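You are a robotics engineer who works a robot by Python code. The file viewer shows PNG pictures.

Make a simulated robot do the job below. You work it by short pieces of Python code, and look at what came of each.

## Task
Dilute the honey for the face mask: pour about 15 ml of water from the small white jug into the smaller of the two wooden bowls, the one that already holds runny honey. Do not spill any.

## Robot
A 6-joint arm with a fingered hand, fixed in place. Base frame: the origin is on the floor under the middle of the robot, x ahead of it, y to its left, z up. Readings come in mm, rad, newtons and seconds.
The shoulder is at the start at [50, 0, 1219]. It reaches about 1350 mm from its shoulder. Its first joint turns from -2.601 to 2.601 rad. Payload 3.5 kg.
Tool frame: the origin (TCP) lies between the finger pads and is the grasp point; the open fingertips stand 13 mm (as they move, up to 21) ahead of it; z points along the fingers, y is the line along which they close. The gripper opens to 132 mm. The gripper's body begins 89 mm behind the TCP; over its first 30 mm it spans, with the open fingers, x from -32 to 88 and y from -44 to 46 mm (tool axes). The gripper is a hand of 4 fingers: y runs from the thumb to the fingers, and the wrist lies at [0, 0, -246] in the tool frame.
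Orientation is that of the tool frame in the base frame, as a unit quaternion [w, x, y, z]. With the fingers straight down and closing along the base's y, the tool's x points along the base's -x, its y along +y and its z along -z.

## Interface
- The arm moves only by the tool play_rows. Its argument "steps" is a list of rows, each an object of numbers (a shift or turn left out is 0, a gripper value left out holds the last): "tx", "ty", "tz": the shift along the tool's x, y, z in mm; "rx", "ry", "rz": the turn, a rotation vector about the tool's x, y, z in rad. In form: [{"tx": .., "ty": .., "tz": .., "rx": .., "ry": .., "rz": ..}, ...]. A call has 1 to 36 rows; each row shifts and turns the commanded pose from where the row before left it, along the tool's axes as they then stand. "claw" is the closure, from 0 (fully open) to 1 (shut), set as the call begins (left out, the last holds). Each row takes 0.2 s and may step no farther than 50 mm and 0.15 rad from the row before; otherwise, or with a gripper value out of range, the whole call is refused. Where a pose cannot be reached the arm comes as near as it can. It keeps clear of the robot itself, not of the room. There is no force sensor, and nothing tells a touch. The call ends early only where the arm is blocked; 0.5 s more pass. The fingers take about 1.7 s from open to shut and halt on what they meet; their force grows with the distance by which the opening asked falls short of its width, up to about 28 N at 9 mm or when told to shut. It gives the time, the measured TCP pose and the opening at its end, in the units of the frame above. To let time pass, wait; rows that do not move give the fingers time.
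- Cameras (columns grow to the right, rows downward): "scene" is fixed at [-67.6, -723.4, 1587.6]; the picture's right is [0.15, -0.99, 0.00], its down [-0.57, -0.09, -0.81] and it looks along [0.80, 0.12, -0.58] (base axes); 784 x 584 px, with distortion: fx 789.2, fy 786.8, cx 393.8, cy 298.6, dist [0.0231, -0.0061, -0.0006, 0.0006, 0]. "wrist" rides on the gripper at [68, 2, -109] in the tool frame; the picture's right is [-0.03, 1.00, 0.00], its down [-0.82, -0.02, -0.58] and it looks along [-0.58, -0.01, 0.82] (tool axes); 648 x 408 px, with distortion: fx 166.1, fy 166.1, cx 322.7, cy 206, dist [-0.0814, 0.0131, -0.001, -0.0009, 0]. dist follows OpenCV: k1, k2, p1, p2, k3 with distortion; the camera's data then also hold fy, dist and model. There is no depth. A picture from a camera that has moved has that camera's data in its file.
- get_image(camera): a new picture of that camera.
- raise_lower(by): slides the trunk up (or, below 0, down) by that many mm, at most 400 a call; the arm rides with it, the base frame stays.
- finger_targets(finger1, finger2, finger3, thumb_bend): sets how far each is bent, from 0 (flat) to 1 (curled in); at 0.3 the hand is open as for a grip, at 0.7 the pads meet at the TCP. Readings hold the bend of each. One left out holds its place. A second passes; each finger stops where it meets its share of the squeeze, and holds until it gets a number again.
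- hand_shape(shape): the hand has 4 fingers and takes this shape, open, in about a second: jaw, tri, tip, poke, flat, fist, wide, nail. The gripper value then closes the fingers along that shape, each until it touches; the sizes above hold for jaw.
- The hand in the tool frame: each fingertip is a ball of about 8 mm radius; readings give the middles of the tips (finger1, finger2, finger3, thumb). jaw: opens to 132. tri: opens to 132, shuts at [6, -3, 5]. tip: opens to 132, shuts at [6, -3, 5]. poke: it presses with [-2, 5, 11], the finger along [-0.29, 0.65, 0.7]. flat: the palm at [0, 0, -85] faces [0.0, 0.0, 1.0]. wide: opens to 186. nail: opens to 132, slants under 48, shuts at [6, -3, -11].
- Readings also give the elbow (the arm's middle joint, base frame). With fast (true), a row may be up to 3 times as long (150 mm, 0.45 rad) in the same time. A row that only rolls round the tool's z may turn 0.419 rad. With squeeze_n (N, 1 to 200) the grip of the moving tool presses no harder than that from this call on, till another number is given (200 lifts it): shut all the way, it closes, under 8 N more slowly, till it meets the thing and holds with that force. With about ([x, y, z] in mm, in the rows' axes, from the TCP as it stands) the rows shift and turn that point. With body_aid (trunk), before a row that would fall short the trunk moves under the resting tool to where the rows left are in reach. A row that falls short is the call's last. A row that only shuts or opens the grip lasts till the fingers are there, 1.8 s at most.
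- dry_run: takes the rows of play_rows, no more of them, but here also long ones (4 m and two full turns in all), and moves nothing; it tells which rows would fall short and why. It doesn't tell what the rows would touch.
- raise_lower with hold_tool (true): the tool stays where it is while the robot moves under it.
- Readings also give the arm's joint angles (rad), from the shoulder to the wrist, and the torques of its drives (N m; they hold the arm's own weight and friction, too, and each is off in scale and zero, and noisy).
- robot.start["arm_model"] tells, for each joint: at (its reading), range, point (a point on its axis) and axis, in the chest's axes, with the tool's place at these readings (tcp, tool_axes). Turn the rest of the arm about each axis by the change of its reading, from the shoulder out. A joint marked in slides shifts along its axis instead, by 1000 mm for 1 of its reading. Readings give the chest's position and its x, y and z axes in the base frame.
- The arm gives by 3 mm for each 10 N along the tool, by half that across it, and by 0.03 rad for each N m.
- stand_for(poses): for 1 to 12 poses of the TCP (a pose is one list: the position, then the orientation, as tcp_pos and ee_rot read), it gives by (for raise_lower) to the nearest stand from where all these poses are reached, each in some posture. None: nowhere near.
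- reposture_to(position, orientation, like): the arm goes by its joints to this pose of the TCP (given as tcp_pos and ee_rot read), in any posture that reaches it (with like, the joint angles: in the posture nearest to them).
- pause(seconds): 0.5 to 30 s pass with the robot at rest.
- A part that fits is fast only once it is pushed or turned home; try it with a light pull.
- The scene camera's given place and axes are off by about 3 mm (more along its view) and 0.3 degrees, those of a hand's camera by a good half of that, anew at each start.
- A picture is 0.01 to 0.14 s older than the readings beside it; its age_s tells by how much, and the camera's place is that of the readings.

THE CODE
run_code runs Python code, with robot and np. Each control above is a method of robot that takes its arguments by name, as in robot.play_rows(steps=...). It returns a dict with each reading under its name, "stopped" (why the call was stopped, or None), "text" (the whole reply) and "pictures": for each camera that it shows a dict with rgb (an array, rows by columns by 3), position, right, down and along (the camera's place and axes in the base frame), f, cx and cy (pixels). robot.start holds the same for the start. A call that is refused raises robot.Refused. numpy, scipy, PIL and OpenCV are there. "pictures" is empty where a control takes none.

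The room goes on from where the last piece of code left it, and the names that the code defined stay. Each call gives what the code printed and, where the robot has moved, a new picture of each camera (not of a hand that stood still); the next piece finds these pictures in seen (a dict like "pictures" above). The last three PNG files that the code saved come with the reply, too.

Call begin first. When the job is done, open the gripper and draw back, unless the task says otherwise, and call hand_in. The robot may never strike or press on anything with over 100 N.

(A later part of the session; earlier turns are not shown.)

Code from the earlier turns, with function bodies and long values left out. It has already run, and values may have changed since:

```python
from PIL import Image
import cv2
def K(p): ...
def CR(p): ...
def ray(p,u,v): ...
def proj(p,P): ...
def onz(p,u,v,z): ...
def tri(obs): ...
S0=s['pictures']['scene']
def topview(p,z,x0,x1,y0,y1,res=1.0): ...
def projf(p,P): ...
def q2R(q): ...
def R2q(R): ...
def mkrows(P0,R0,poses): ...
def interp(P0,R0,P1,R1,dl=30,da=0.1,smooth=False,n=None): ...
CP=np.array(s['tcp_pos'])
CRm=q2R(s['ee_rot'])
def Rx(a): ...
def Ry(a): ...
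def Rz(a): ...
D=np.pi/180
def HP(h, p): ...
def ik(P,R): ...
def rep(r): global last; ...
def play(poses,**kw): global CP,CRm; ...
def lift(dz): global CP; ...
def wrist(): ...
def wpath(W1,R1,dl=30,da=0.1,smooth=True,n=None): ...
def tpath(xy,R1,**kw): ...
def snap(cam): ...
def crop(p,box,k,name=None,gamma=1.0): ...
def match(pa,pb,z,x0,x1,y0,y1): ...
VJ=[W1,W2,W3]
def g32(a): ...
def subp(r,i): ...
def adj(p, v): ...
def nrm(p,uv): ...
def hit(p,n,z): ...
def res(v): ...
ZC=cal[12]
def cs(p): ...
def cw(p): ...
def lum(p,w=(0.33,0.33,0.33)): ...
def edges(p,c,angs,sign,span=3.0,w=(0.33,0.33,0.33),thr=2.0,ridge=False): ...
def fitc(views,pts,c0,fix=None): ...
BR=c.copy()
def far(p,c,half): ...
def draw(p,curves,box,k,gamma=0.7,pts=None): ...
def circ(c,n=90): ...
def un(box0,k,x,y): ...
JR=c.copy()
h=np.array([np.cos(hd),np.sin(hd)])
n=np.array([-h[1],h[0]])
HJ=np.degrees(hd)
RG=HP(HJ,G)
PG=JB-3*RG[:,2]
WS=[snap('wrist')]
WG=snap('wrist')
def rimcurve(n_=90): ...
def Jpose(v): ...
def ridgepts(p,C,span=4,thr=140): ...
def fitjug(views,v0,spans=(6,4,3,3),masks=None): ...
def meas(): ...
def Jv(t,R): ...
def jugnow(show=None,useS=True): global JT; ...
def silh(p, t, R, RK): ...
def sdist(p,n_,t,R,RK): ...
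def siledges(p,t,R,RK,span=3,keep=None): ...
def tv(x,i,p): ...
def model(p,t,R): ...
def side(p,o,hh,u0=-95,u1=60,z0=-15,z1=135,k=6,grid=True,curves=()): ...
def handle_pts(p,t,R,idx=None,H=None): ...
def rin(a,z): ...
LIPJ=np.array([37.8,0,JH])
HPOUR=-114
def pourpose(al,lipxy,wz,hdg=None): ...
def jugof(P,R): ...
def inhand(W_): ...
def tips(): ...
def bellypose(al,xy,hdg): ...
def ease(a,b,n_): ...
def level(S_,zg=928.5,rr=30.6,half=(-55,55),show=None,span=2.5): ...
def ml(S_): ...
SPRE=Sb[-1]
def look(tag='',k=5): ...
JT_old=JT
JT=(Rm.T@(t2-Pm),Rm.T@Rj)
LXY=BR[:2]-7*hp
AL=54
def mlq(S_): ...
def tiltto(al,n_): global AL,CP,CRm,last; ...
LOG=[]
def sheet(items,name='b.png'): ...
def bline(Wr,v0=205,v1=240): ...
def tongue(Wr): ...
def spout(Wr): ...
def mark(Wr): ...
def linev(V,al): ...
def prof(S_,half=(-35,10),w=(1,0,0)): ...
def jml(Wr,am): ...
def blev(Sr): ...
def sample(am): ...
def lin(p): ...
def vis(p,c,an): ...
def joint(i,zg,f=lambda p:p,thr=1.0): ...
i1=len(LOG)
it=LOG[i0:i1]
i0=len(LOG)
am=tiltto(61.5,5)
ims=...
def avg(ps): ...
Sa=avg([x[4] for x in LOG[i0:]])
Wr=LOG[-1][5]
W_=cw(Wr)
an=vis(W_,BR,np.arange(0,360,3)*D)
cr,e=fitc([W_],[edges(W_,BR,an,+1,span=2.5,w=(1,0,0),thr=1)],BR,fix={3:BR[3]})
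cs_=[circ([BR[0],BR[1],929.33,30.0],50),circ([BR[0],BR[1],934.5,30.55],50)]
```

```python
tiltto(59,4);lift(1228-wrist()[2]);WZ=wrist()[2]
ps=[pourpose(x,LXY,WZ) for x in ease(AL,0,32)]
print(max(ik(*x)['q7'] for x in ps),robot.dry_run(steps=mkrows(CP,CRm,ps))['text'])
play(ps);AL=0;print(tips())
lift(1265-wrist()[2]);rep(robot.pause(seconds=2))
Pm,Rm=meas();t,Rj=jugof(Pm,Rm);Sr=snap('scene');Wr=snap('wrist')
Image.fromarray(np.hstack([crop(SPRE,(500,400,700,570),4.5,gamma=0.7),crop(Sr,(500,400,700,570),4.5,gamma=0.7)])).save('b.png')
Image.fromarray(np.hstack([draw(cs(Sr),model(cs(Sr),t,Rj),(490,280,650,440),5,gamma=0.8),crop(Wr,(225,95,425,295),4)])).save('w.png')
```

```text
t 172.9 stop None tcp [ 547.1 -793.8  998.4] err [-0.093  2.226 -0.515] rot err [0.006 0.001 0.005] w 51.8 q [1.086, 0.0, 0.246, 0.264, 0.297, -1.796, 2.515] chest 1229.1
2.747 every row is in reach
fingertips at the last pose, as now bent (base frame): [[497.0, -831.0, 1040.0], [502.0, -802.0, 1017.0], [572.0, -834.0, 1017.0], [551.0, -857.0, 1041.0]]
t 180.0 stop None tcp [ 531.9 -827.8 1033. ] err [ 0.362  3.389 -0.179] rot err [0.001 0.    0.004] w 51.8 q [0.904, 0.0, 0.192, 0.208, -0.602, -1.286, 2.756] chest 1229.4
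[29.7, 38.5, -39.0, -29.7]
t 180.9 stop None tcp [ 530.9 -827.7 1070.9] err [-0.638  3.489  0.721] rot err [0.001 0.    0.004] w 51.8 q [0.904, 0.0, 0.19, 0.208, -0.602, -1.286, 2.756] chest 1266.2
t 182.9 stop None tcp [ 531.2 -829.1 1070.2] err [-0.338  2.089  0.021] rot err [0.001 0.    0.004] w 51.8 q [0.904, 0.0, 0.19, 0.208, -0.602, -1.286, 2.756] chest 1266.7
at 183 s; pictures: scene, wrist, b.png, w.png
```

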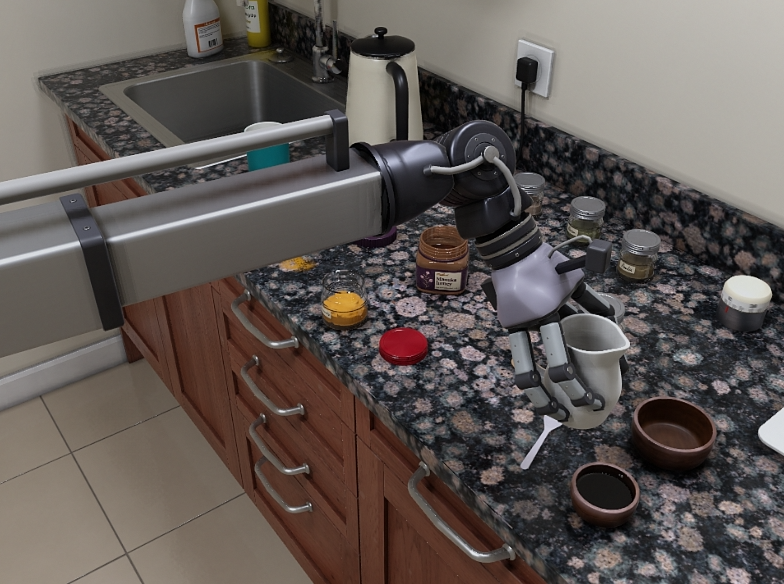

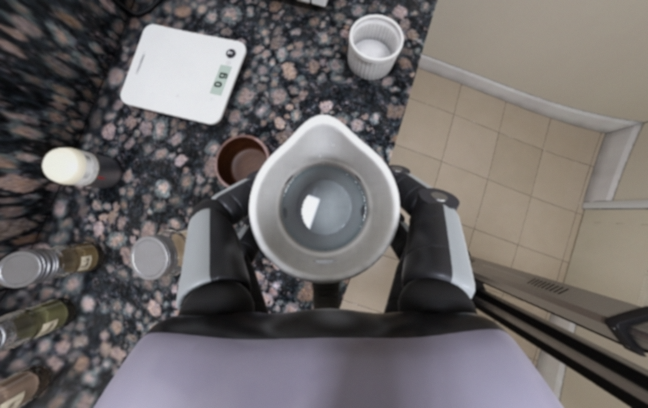

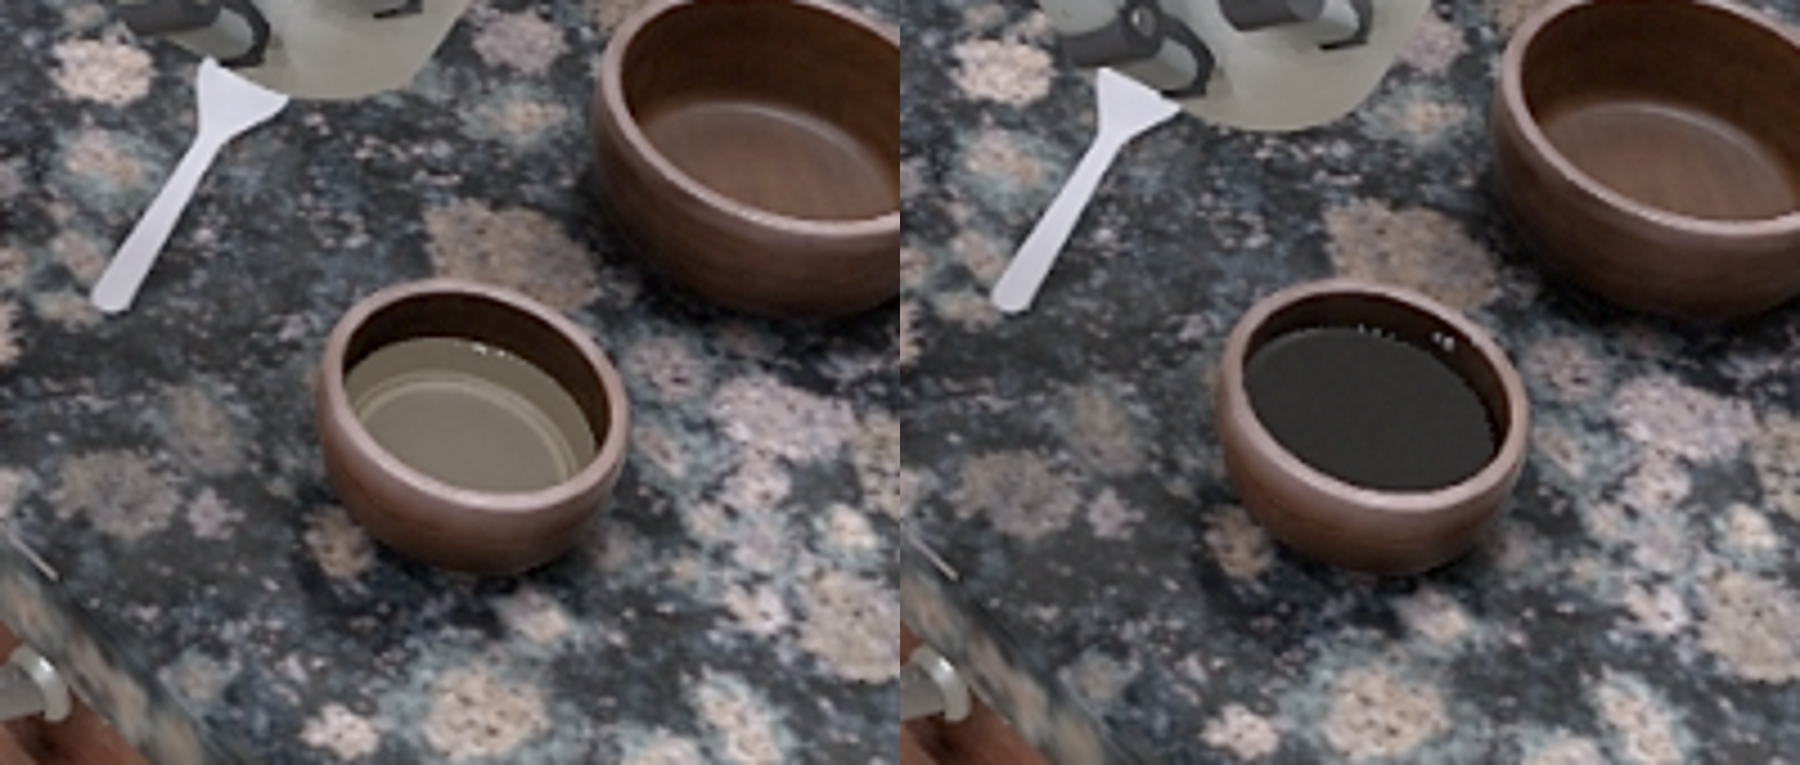

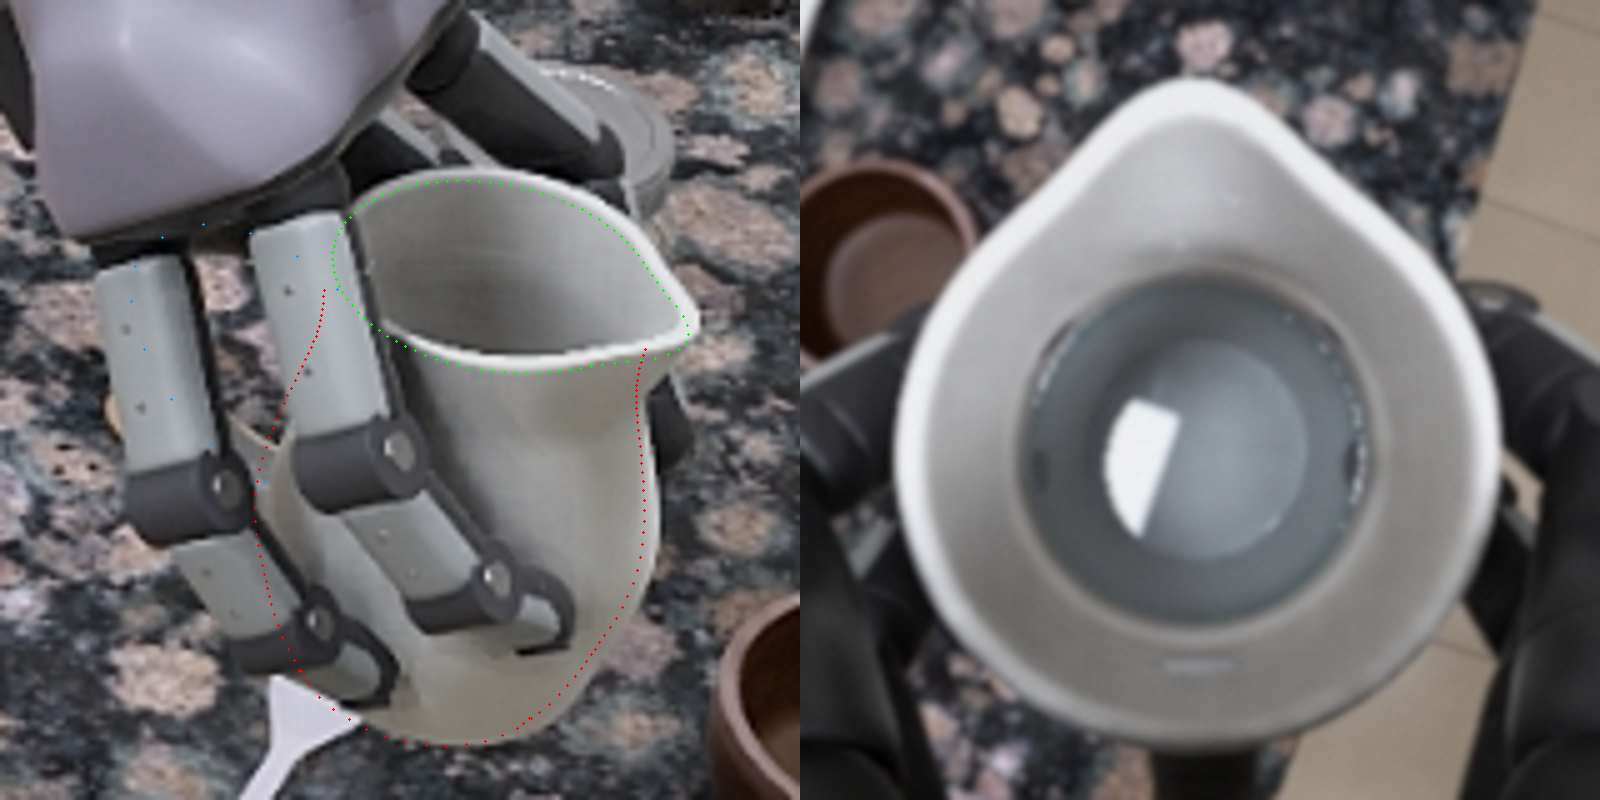

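```python
JT_pour=JT;JT=JT_old;LIPT=JT[0]+JT[1]@LIPJ
xy0=(CP+CRm@(JT[0]+JT[1]@[0,0,38]))[:2];xy1=JR[:2]-[0.5,2.0]
ps=[bellypose(1.0*u_,xy0+(xy1-xy0)*u_,HPOUR+(HJ-HPOUR)*u_) for u_ in ease(0,1,36)]
print(robot.dry_run(steps=mkrows(CP,CRm,ps))['text'])
play(ps);print(tips())
Pm,Rm=meas();t,Rj=jugof(Pm,Rm);lift(-(t[2]-ZC-50))
Pm,Rm=meas();t,Rj=jugof(Pm,Rm);lift(-(t[2]-ZC-14))
Pm,Rm=meas();t,Rj=jugof(Pm,Rm);print(t,np.degrees(Jv(t,Rj)[3:]),tips())
Sr=snap('scene');Image.fromarray(np.hstack([side(cs(S0),JR,h),side(cs(Sr),JR,h)])).save('b.png')
Image.fromarray(np.hstack([draw(cs(Sr),model(cs(Sr),t,Rj),(230,185,350,305),7,gamma=0.8),draw(cs(Sr),cs_,(560,450,665,555),8,gamma=0.5)])).save('w.png')
```

```text
every row is in reach
fingertips at the last pose, as now bent (base frame): [[894.0, -483.0, 1074.0], [873.0, -463.0, 1052.0], [938.0, -423.0, 1051.0], [946.0, -453.0, 1075.0]]
t 190.6 stop None tcp [ 910.6 -452.  1066.3] err [ 0.983  2.014 -1.287] rot err [-0.007  0.     0.007] w 51.6 q [0.393, 0.0, 0.178, 0.192, -0.419, -1.073, 2.313] chest 1266.5
[29.7, 38.5, -39.0, -29.7]
t 191.9 stop None tcp [ 910.9 -453.1 1000.3] err [1.283 0.914 0.215] rot err [-0.007  0.     0.007] w 51.7 q [0.393, 0.0, 0.178, 0.192, -0.419, -1.072, 2.313] chest 1197.7
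t 193.0 stop None tcp [ 909.3 -452.4  963. ] err [-0.317  1.614  0.417] rot err [-0.007  0.     0.007] w 51.7 q [0.393, 0.0, 0.178, 0.192, -0.421, -1.072, 2.314] chest 1161.0
[ 902.477 -444.799  926.962] [-58.67    0.996  -0.053] [29.7, 38.5, -39.0, -29.5]
at 193 s; pictures: scene, wrist, b.png, w.png
```

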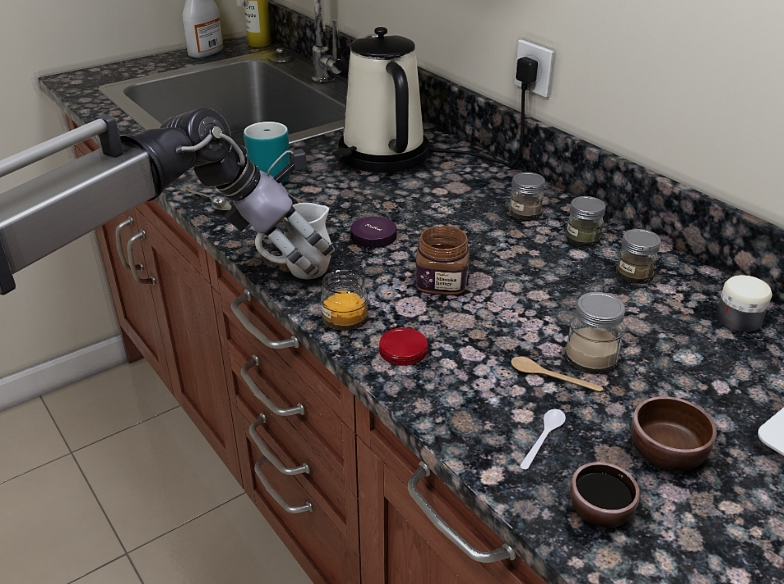

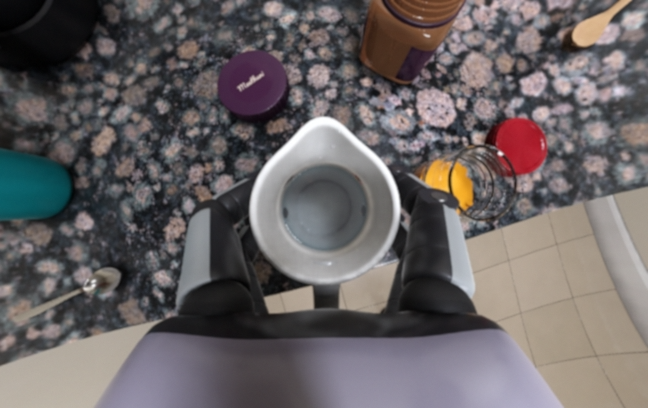

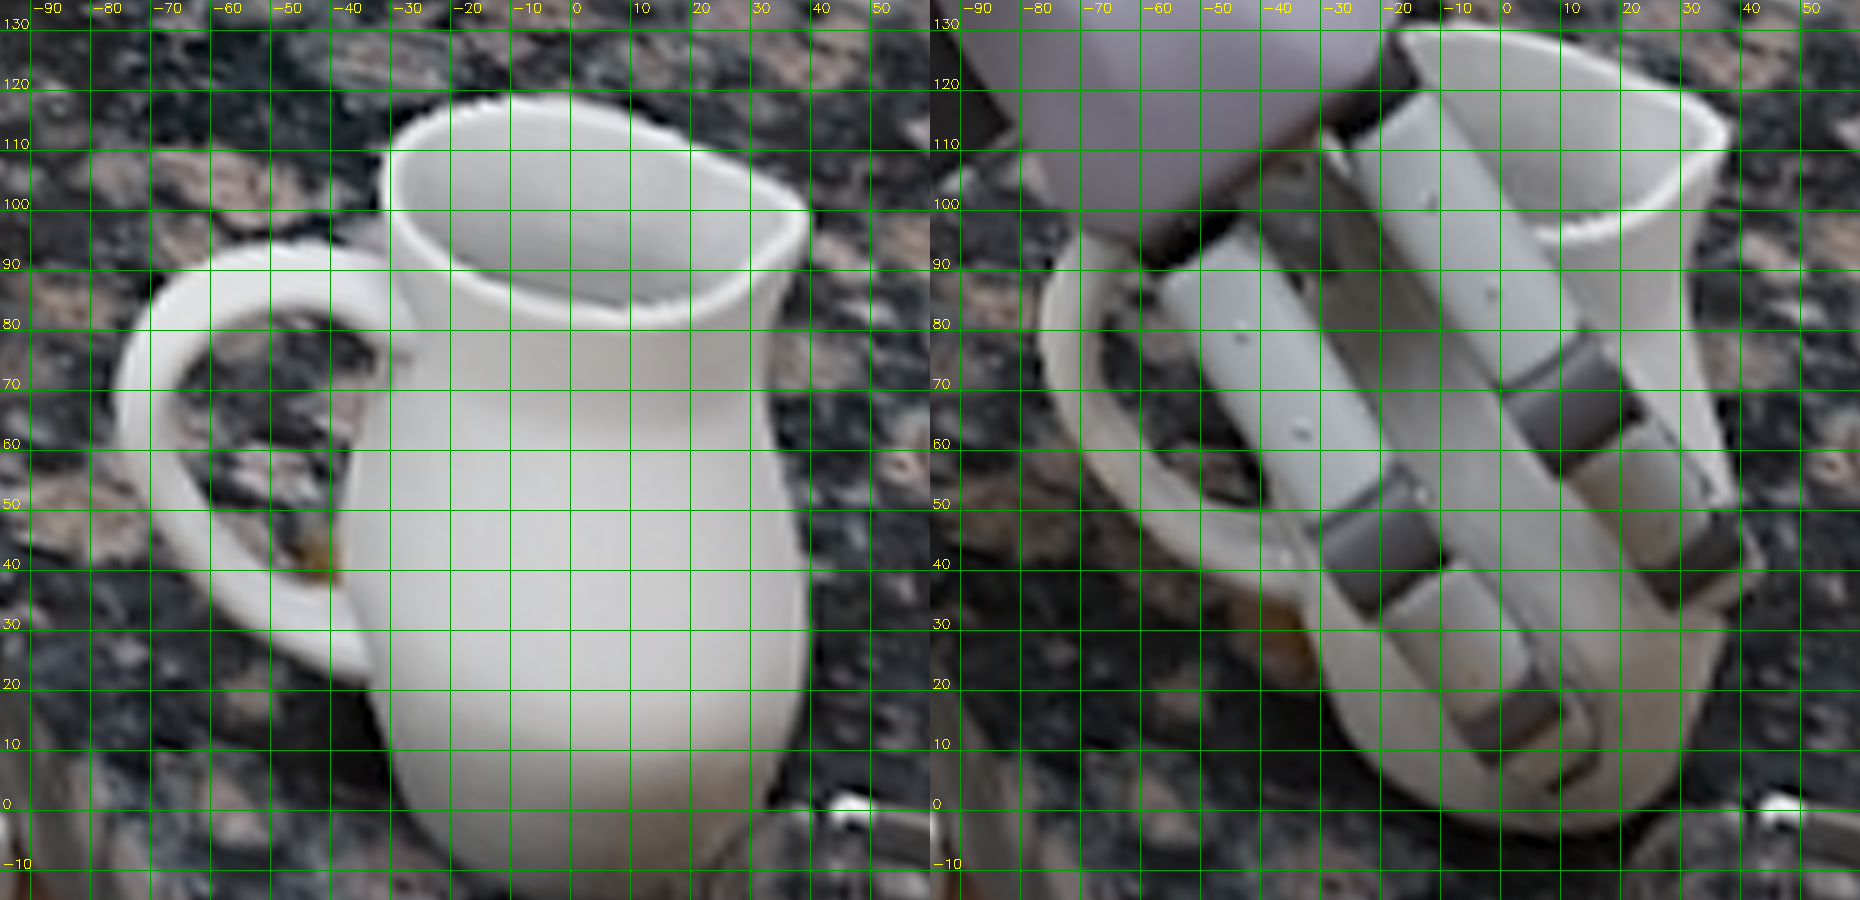

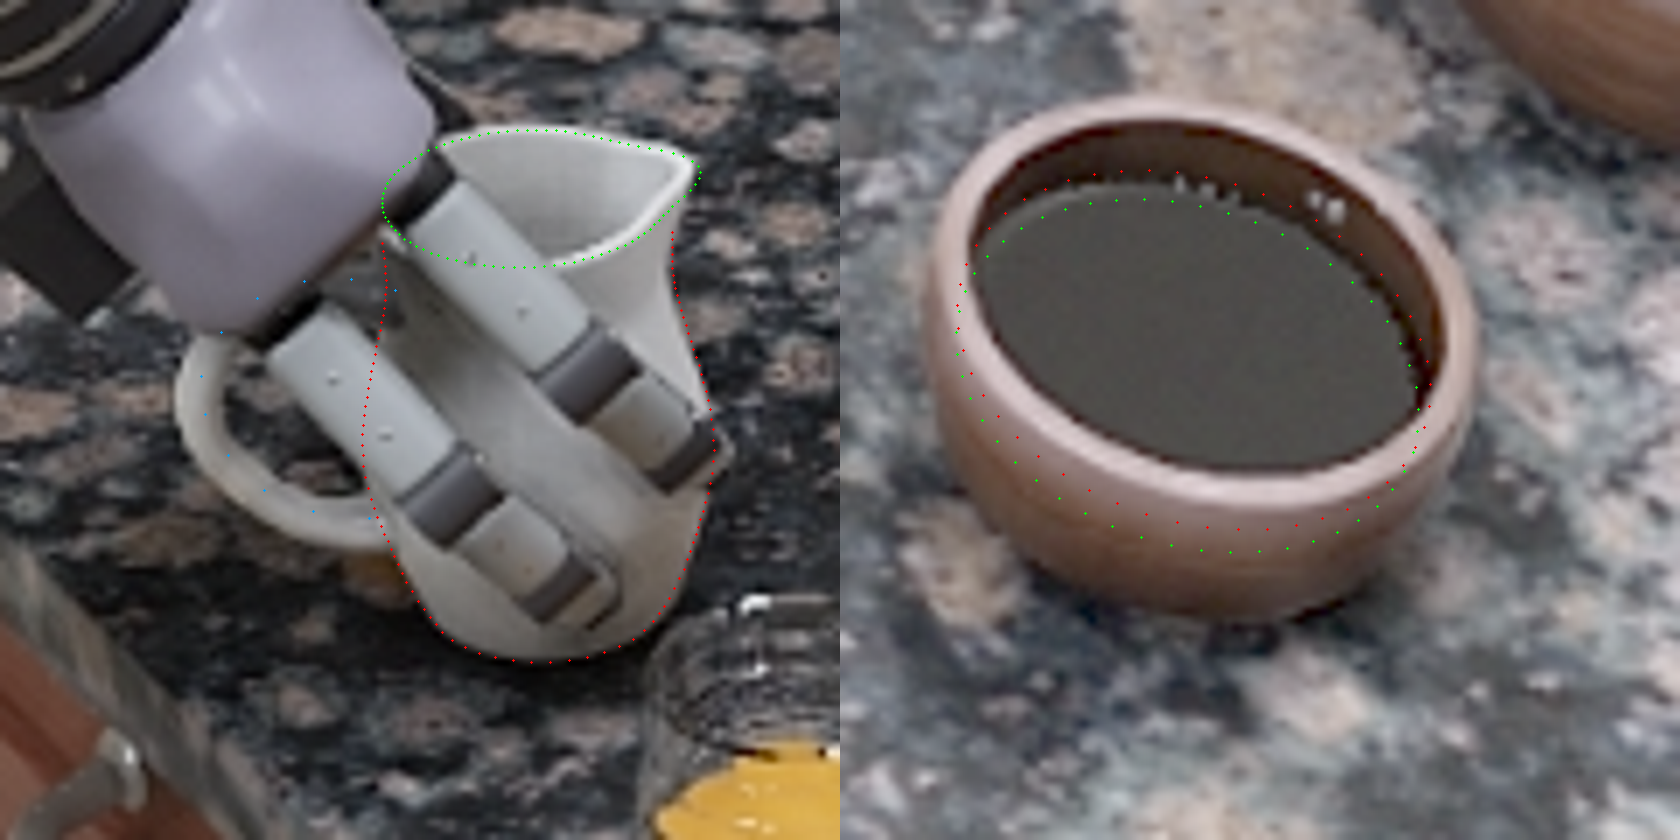

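```python
for dz in (-8,-4,-2.5):
    r=lift(dz);Pm,Rm=meas();t,Rj=jugof(Pm,Rm);print('  base above counter',round(t[2]-ZC,1),r['joint torques'],tips())
Sr=snap('scene');Image.fromarray(np.hstack([side(cs(S0),JR,h),side(cs(Sr),JR,h)])).save('b.png')
```

```text
t 193.9 stop None tcp [ 911.9 -451.3  955.1] err [2.283 2.714 0.517] rot err [-0.007 -0.002  0.007] w 51.7 q [0.393, 0.0, 0.178, 0.192, -0.417, -1.073, 2.313] chest 1153.7
  base above counter 6.3 [-0.23, 0.01, -0.15, -0.2, -0.54, 0.71, -0.01] [29.7, 38.5, -39.0, -29.5]
t 194.5 stop None tcp [ 910.6 -451.8  950.6] err [0.983 2.214 0.017] rot err [-0.005  0.002  0.004] w 51.7 q [0.393, 0.0, 0.178, 0.192, -0.419, -1.072, 2.313] chest 1148.9
  base above counter 1.8 [-0.34, 0.02, -1.19, -1.23, 0.0, -0.12, -0.04] [29.7, 38.5, -39.0, -29.5]
t 195.1 stop None tcp [ 909.9 -452.7  950.9] err [0.283 1.314 2.817] rot err [-0.008  0.001  0.005] w 51.7 q [0.393, 0.0, 0.178, 0.194, -0.421, -1.073, 2.311] chest 1146.8
  base above counter 2.1 [-1.46, 0.01, -3.09, -3.07, 0.99, -1.31, 0.03] [29.7, 38.5, -39.0, -29.5]
at 195 s; pictures: scene, wrist, b.png
```

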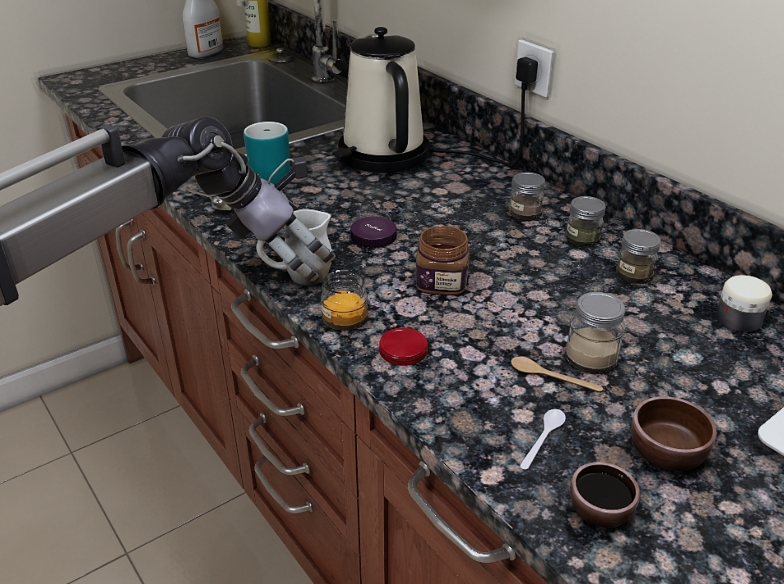

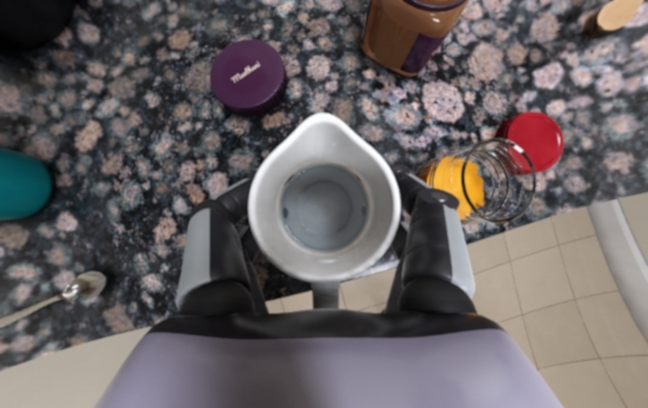

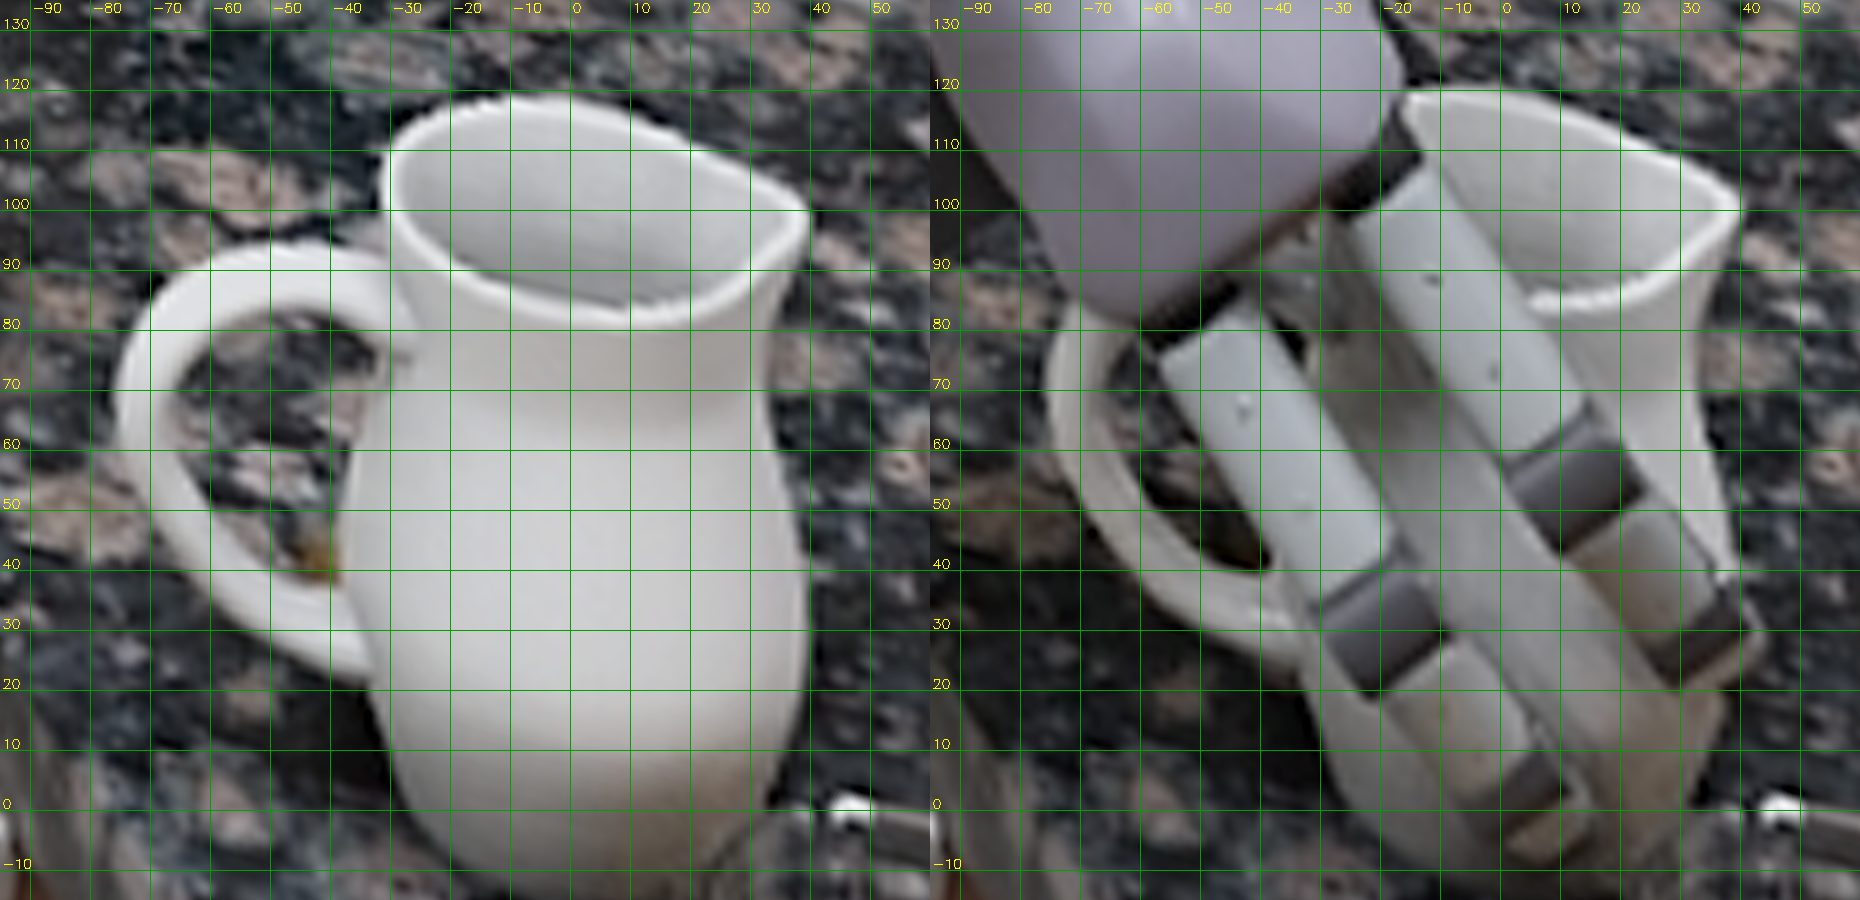

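```python
r=lift(2.5);print(r['joint torques'])
r=play([(CP,CRm)]*4,claw=0.52,squeeze_n=8);print(tips(),r['joint torques'])
r=play([(CP,CRm)]*4,claw=0.42);print(tips(),r['joint torques'])
r=play([(CP,CRm)]*4,claw=0.25);print(tips(),r['joint torques'])
Sr=snap('scene');Image.fromarray(np.hstack([side(cs(S0),JR,h),side(cs(Sr),JR,h)])).save('b.png')
```

```text
t 195.6 stop None tcp [ 909.9 -452.7  951.1] err [0.283 1.314 0.517] rot err [-0.011 -0.004  0.006] w 51.7 q [0.393, 0.0, 0.178, 0.194, -0.417, -1.077, 2.309] chest 1147.6
[0.13, 0.02, -0.42, -0.38, -0.05, 0.42, 0.03]
t 197.7 stop None tcp [ 909.8 -452.3  950.4] err [ 0.183  1.714 -0.183] rot err [-0.007  0.     0.007] w 64.3 q [0.393, 0.0, 0.178, 0.192, -0.419, -1.073, 2.313] chest 1148.0
[40.1, 40.9, -40.8, -40.1] [0.5, 0.01, 0.02, -0.13, -0.49, 0.47, -0.02]
t 199.1 stop None tcp [ 909.7 -452.5  950.4] err [ 0.083  1.514 -0.183] rot err [-0.007  0.     0.007] w 77.5 q [0.393, 0.0, 0.178, 0.192, -0.419, -1.073, 2.313] chest 1147.9
[46.4, 46.0, -47.2, -46.4] [-0.01, 0.01, -0.25, 0.01, -0.39, 0.51, 0.0]
t 200.7 stop None tcp [ 909.7 -452.5  950.4] err [ 0.083  1.514 -0.183] rot err [-0.007  0.     0.007] w 97.9 q [0.393, 0.0, 0.178, 0.192, -0.419, -1.073, 2.313] chest 1147.9
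[57.2, 57.1, -56.9, -57.5] [0.01, 0.02, -0.25, -0.03, -0.39, 0.51, 0.0]
at 201 s; pictures: scene, wrist, b.png
```

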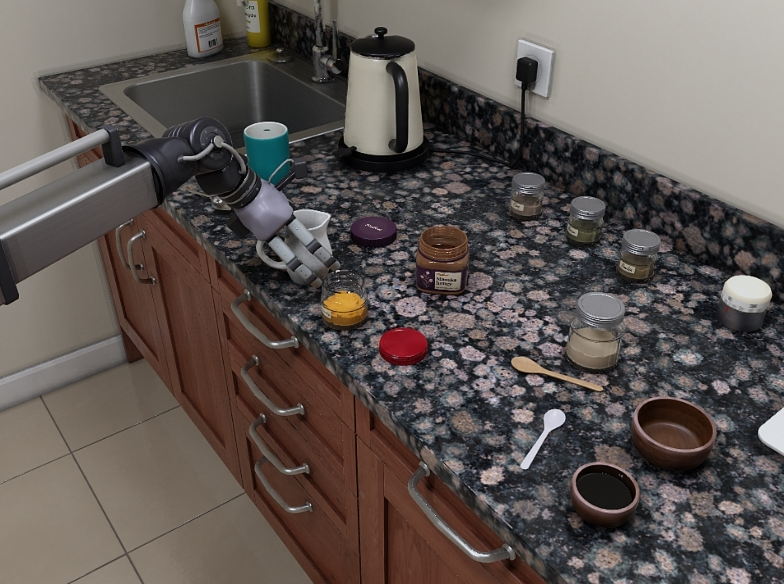

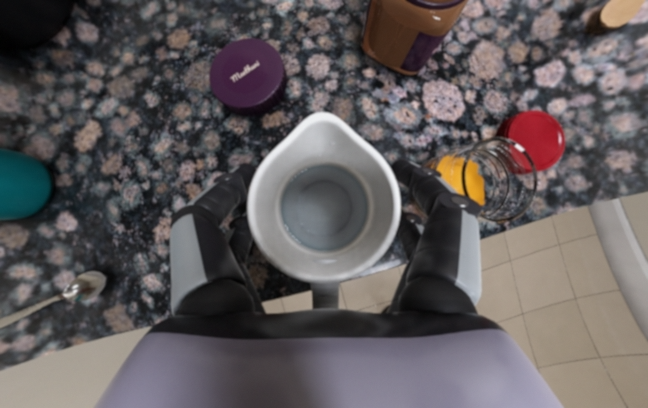

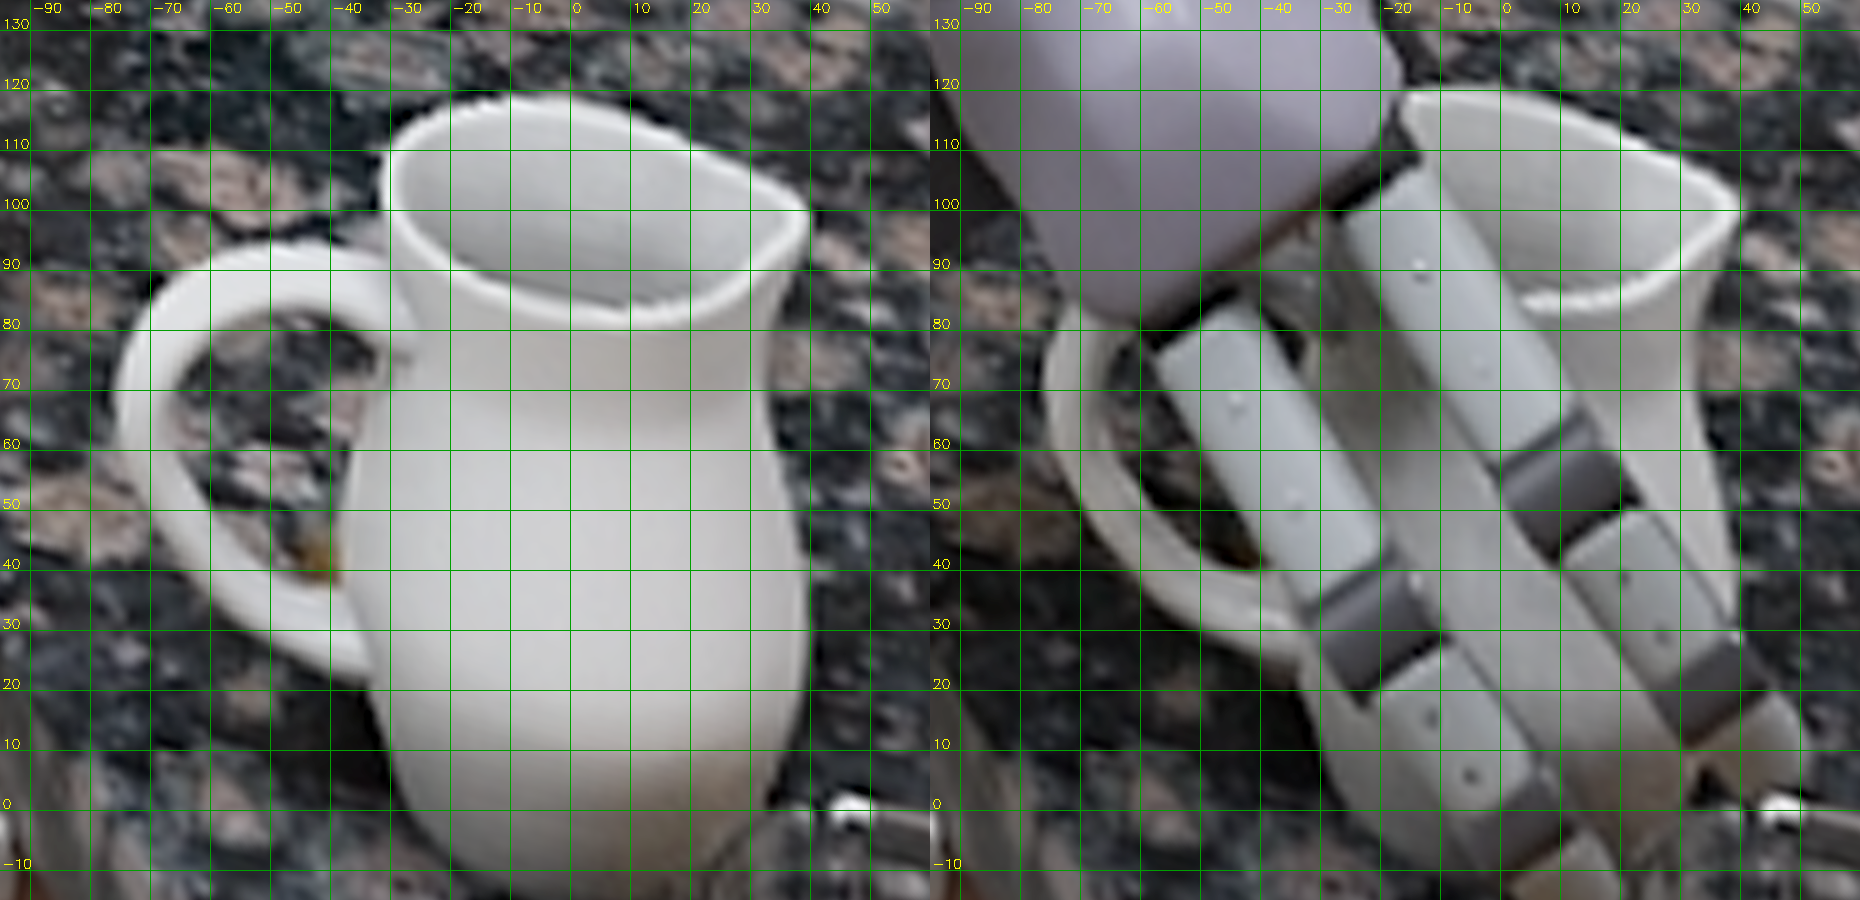

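```python
lift(30);lift(1279.4-wrist()[2])
play(tpath(np.array([905,-447])-60*np.array([np.cos(-58*D),np.sin(-58*D)]),HP(-58,60)),claw=0.0)
h58=np.array([np.cos(-58*D),np.sin(-58*D)]);n58=np.array([-h58[1],h58[0]])
VJ2=[]
for off in (-100*h58,70*n58,60*h58,-70*n58):
    play(tpath(np.array([905,-447])+off,HP(-58,60)));VJ2.append(cw(snap('wrist')))
def jlevel(vs,zg):
    c=JR.copy();angs=(-58+np.arange(70,291,5))*D
    for it in range(2):
        pts=[edges(p,c,angs,+1,span=3.5,thr=150,ridge=True) for p in vs];c,e=fitc(vs,pts,c)
    out=[]
    for p,pt in zip(vs,pts):
        cr,e=fitc([p],[pt],c,fix={3:JR[3]});q=dict(p);q['position']=p['position']-(cr-JR)[:3]
        w=np.array([JR[0],JR[1],zg,34.5])
        for it in range(2):
            w,e=fitc([q],[edges(q,w,far(q,w,36),+1,span=3,w=(1,0,0),thr=1.5)],w,fix={0:JR[0],1:JR[1],3:34.5})
        out.append(round(w[2],2))
    print('rim',c,'water z',out,np.mean(out));return out
z0=jlevel([cw(p) for p in VJ[3:]],951.5);z1=jlevel(VJ2,947)
print('drop',np.array(z0)-z1)
ims=[]
for vs in (VJ[3:],VJ2):
    row=[]
    for p in vs:
        c=projf(p,[905,-447,985])[0].astype(int);row.append(np.array(crop(p,(c[0]-48,c[1]-48,c[0]+48,c[1]+48),4.5)))
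    ims.append(np.hstack(row))
Image.fromarray(np.vstack(ims)).save('w.png')
```

```text
t 201.5 stop None tcp [ 910.5 -452.6  981.7] err [0.883 1.414 1.117] rot err [-0.007  0.     0.007] w 97.9 q [0.393, 0.0, 0.178, 0.192, -0.417, -1.073, 2.313] chest 1178.1
t 203.2 stop None tcp [ 910.7 -452.7 1081.2] err [ 1.083  1.314 -0.787] rot err [-0.007  0.     0.007] w 97.9 q [0.394, 0.0, 0.178, 0.192, -0.417, -1.073, 2.313] chest 1279.4
t 204.4 stop None tcp [ 873.9 -393.8 1066.7] err [0.695 2.317 0.342] rot err [-0.002  0.003 -0.   ] w 131.8 q [0.363, 0.0, 0.159, 0.173, -0.34, -1.161, 2.292] chest 1279.3
t 205.4 stop None tcp [ 852.8 -358.3 1066.2] err [ 0.792  3.895 -0.158] rot err [ 0.001  0.003 -0.   ] w 131.8 q [0.33, 0.0, 0.143, 0.157, -0.353, -1.171, 2.325] chest 1279.3
t 207.3 stop None tcp [ 964.  -408.5 1067.1] err [-0.363  1.406  0.742] rot err [-0.002  0.003 -0.   ] w 131.8 q [0.342, 0.0, 0.202, 0.218, -0.349, -1.168, 2.313] chest 1279.3
t 208.7 stop None tcp [ 936.  -497.  1065.6] err [-0.795  0.883 -0.758] rot err [-0.001 -0.    -0.001] w 131.8 q [0.445, 0.0, 0.208, 0.222, -0.302, -1.136, 2.206] chest 1279.3
t 210.0 stop None tcp [ 845.3 -482.9 1065.1] err [-0.337  1.194 -1.258] rot err [-0.001  0.005 -0.   ] w 131.8 q [0.476, 0.0, 0.164, 0.178, -0.291, -1.124, 2.173] chest 1279.3
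rim [ 903.525 -445.382 1012.864   29.479] water z [np.float64(952.13), np.float64(952.05), np.float64(951.59), np.float64(953.78)] 952.3875
rim [ 905.789 -443.689 1012.674   29.543] water z [np.float64(948.41), np.float64(950.94), np.float64(949.68), np.float64(950.21)] 949.81
drop [3.72 1.11 1.91 3.57]
at 210 s; pictures: scene, wrist, w.png
```

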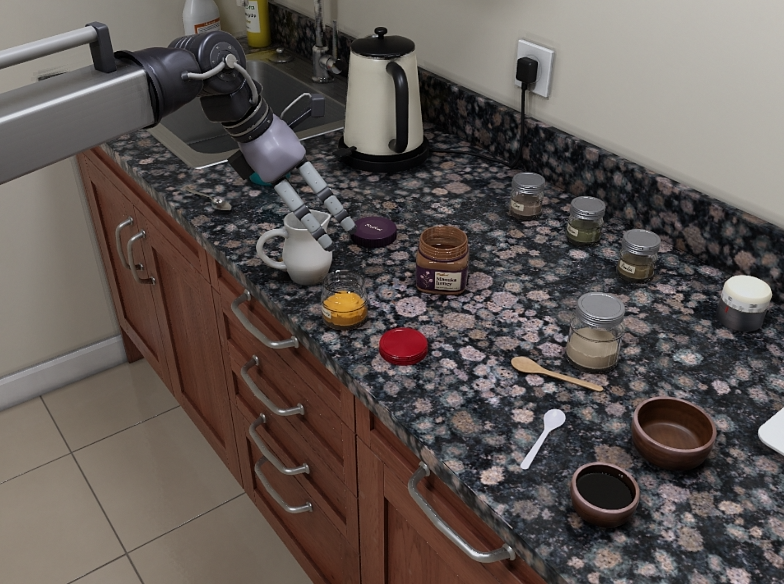

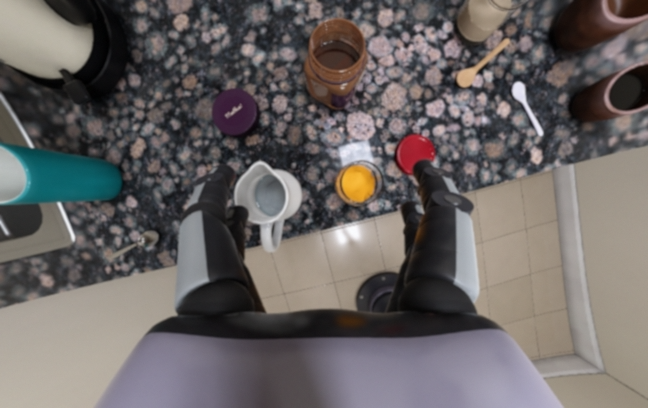

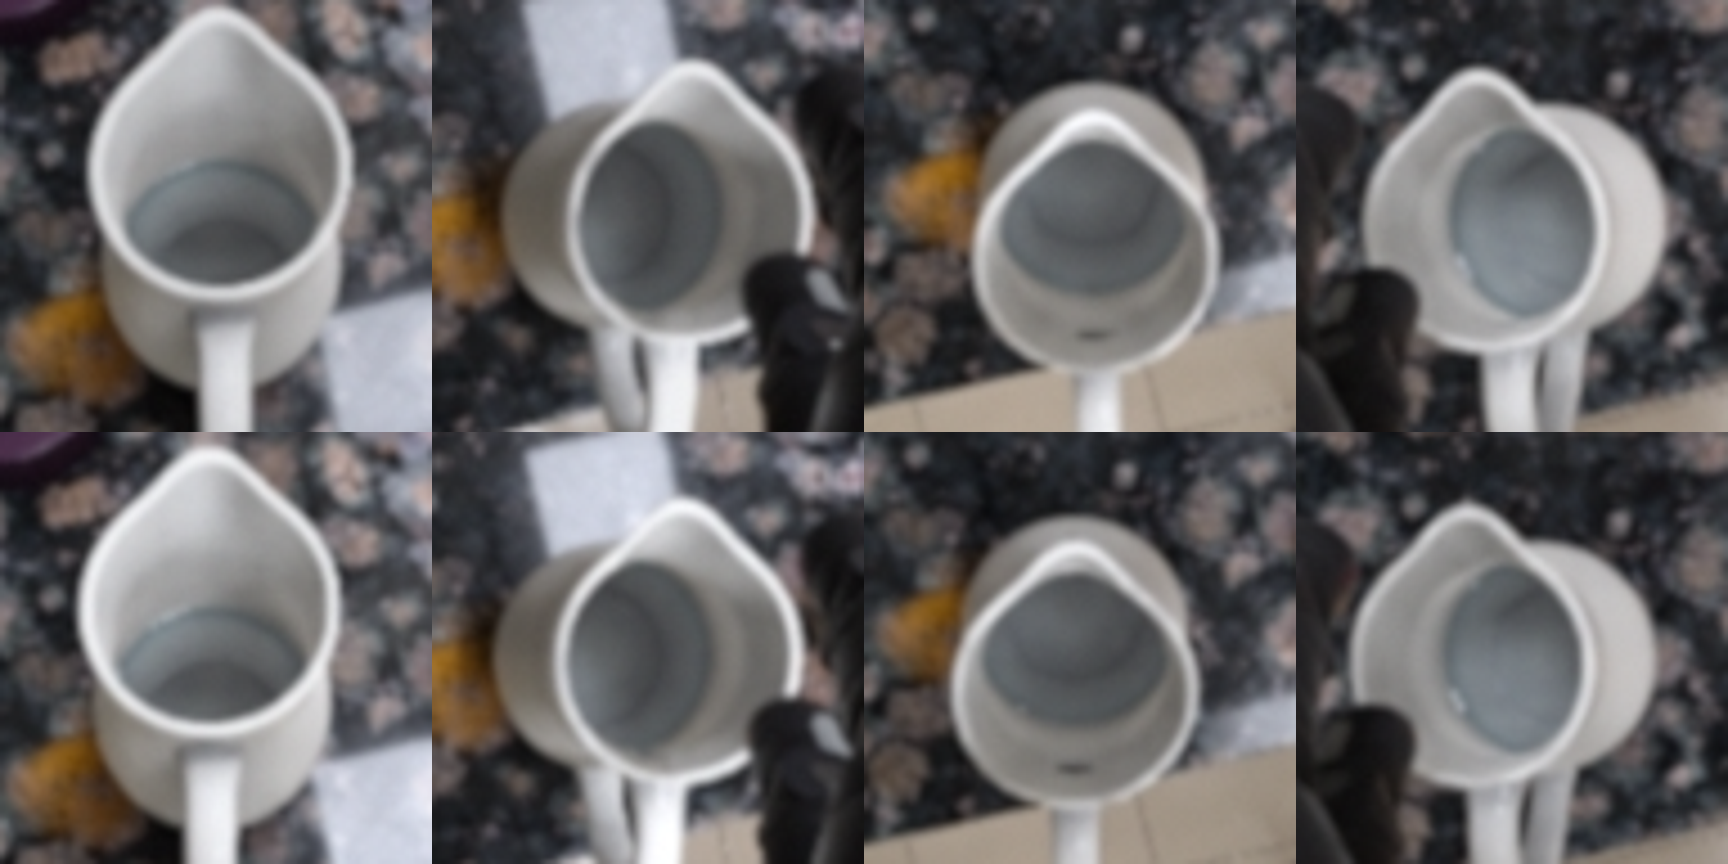

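```python
dJ=np.array([905.789-903.525,-443.689+445.382,0])
lift(20)
play(tpath(PG+dJ-np.r_[h,0]*130,RG),claw=0.25)
lift(-150);lift(PG[2]-CP[2])
play(tpath(PG+dJ-np.r_[h,0]*40-np.r_[n,0]*1.5,RG,dl=15))
NV=[]
for bk in (6,1):
    play(tpath(PG+dJ-np.r_[h,0]*(bk-1)-np.r_[n,0]*1.5,RG,dl=6));NV.append(cw(snap('wrist')))
def closelevel(p,zg,c0):
    angs=(-58+np.arange(60,301,4))*D;c=c0.copy()
    for it in range(3):
        c,e=fitc([p],[edges(p,c,angs,+1,span=3,thr=150,ridge=True)],c,fix={3:JR[3]})
    q=dict(p);q['position']=p['position']-(c-JR)[:3];w=np.array([JR[0],JR[1],zg,34.5])
    for it in range(3):
        w,e2=fitc([q],[edges(q,w,far(q,w,15),+1,span=4,w=(1,0,0),thr=1.0)],w,fix={0:JR[0],1:JR[1],3:34.5})
    print('rim corr',(c-JR)[:3],round(e,2),'cam',q['position']-JR[:3],'water z %.2f'%w[2],round(e2,2));return q,w
ims=[]
for p,zg,c0 in [(cw(WS[4]),951,JR),(cw(WG),951,JR)]+[(p,947,JR+np.r_[dJ,0]) for p in NV]:
    q,w=closelevel(p,zg,c0);ims.append(draw(q,[circ(JR,40),circ(w,40)],(250,70,400,210),5,gamma=1.3))
Image.fromarray(np.vstack([np.hstack(ims[:2]),np.hstack(ims[2:])])).save('w.png')
```

```text
t 210.9 stop None tcp [ 844.9 -482.3 1085.8] err [-0.737  1.794 -0.558] rot err [-0.003  0.001 -0.001] w 131.8 q [0.476, 0.0, 0.164, 0.178, -0.29, -1.126, 2.173] chest 1297.4
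t 214.0 stop None tcp [ 835.9 -328.5 1175.5] err [ 0.085  2.244 -0.9  ] rot err [-0.004 -0.001  0.001] w 99.0 q [0.215, 0.0, 0.098, 0.112, -0.894, -0.927, 2.69] chest 1300.4
t 216.0 stop None tcp [ 836.2 -328.7 1025.6] err [ 0.385  2.044 -0.8  ] rot err [-0.006  0.003 -0.001] w 99.0 q [0.215, 0.0, 0.098, 0.112, -0.897, -0.927, 2.691] chest 1147.6
t 217.4 stop None tcp [ 836.1 -329.8  951. ] err [ 0.285  0.944 -1.26 ] rot err [-0.003 -0.001 -0.001] w 99.0 q [0.215, 0.0, 0.098, 0.112, -0.897, -0.927, 2.691] chest 1075.4
t 219.7 stop None tcp [ 882.3 -405.2  951.9] err [ 0.215  2.754 -0.36 ] rot err [-0.003 -0.001 -0.001] w 99.0 q [0.302, 0.0, 0.131, 0.143, -0.852, -0.86, 2.618] chest 1075.4
t 221.9 stop None tcp [ 901.1 -435.   952. ] err [ 0.526  2.671 -0.26 ] rot err [-0.003 -0.001 -0.001] w 99.0 q [0.33, 0.0, 0.145, 0.157, -0.834, -0.84, 2.594] chest 1075.4
t 222.6 stop None tcp [ 902.8 -439.8  951.8] err [-0.415  2.117 -0.46 ] rot err [-0.006  0.     0.001] w 99.0 q [0.333, 0.0, 0.147, 0.159, -0.833, -0.836, 2.59] chest 1075.4
rim corr [-1.704  1.706 -1.192] 0.01 cam [-34.977  61.401  54.251] water z 951.58 0.1
rim corr [-1.068  0.586 -0.448] 0.1 cam [-32.013  50.82   54.208] water z 951.16 0.09
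rim corr [ 2.5    2.395 -0.763] 0.09 cam [-36.984  60.511  53.419] water z 948.34 0.09
rim corr [2.849 1.728 0.409] 0.09 cam [-34.932  56.377  53.747] water z 948.00 0.09
at 223 s; pictures: scene, wrist, w.png
```

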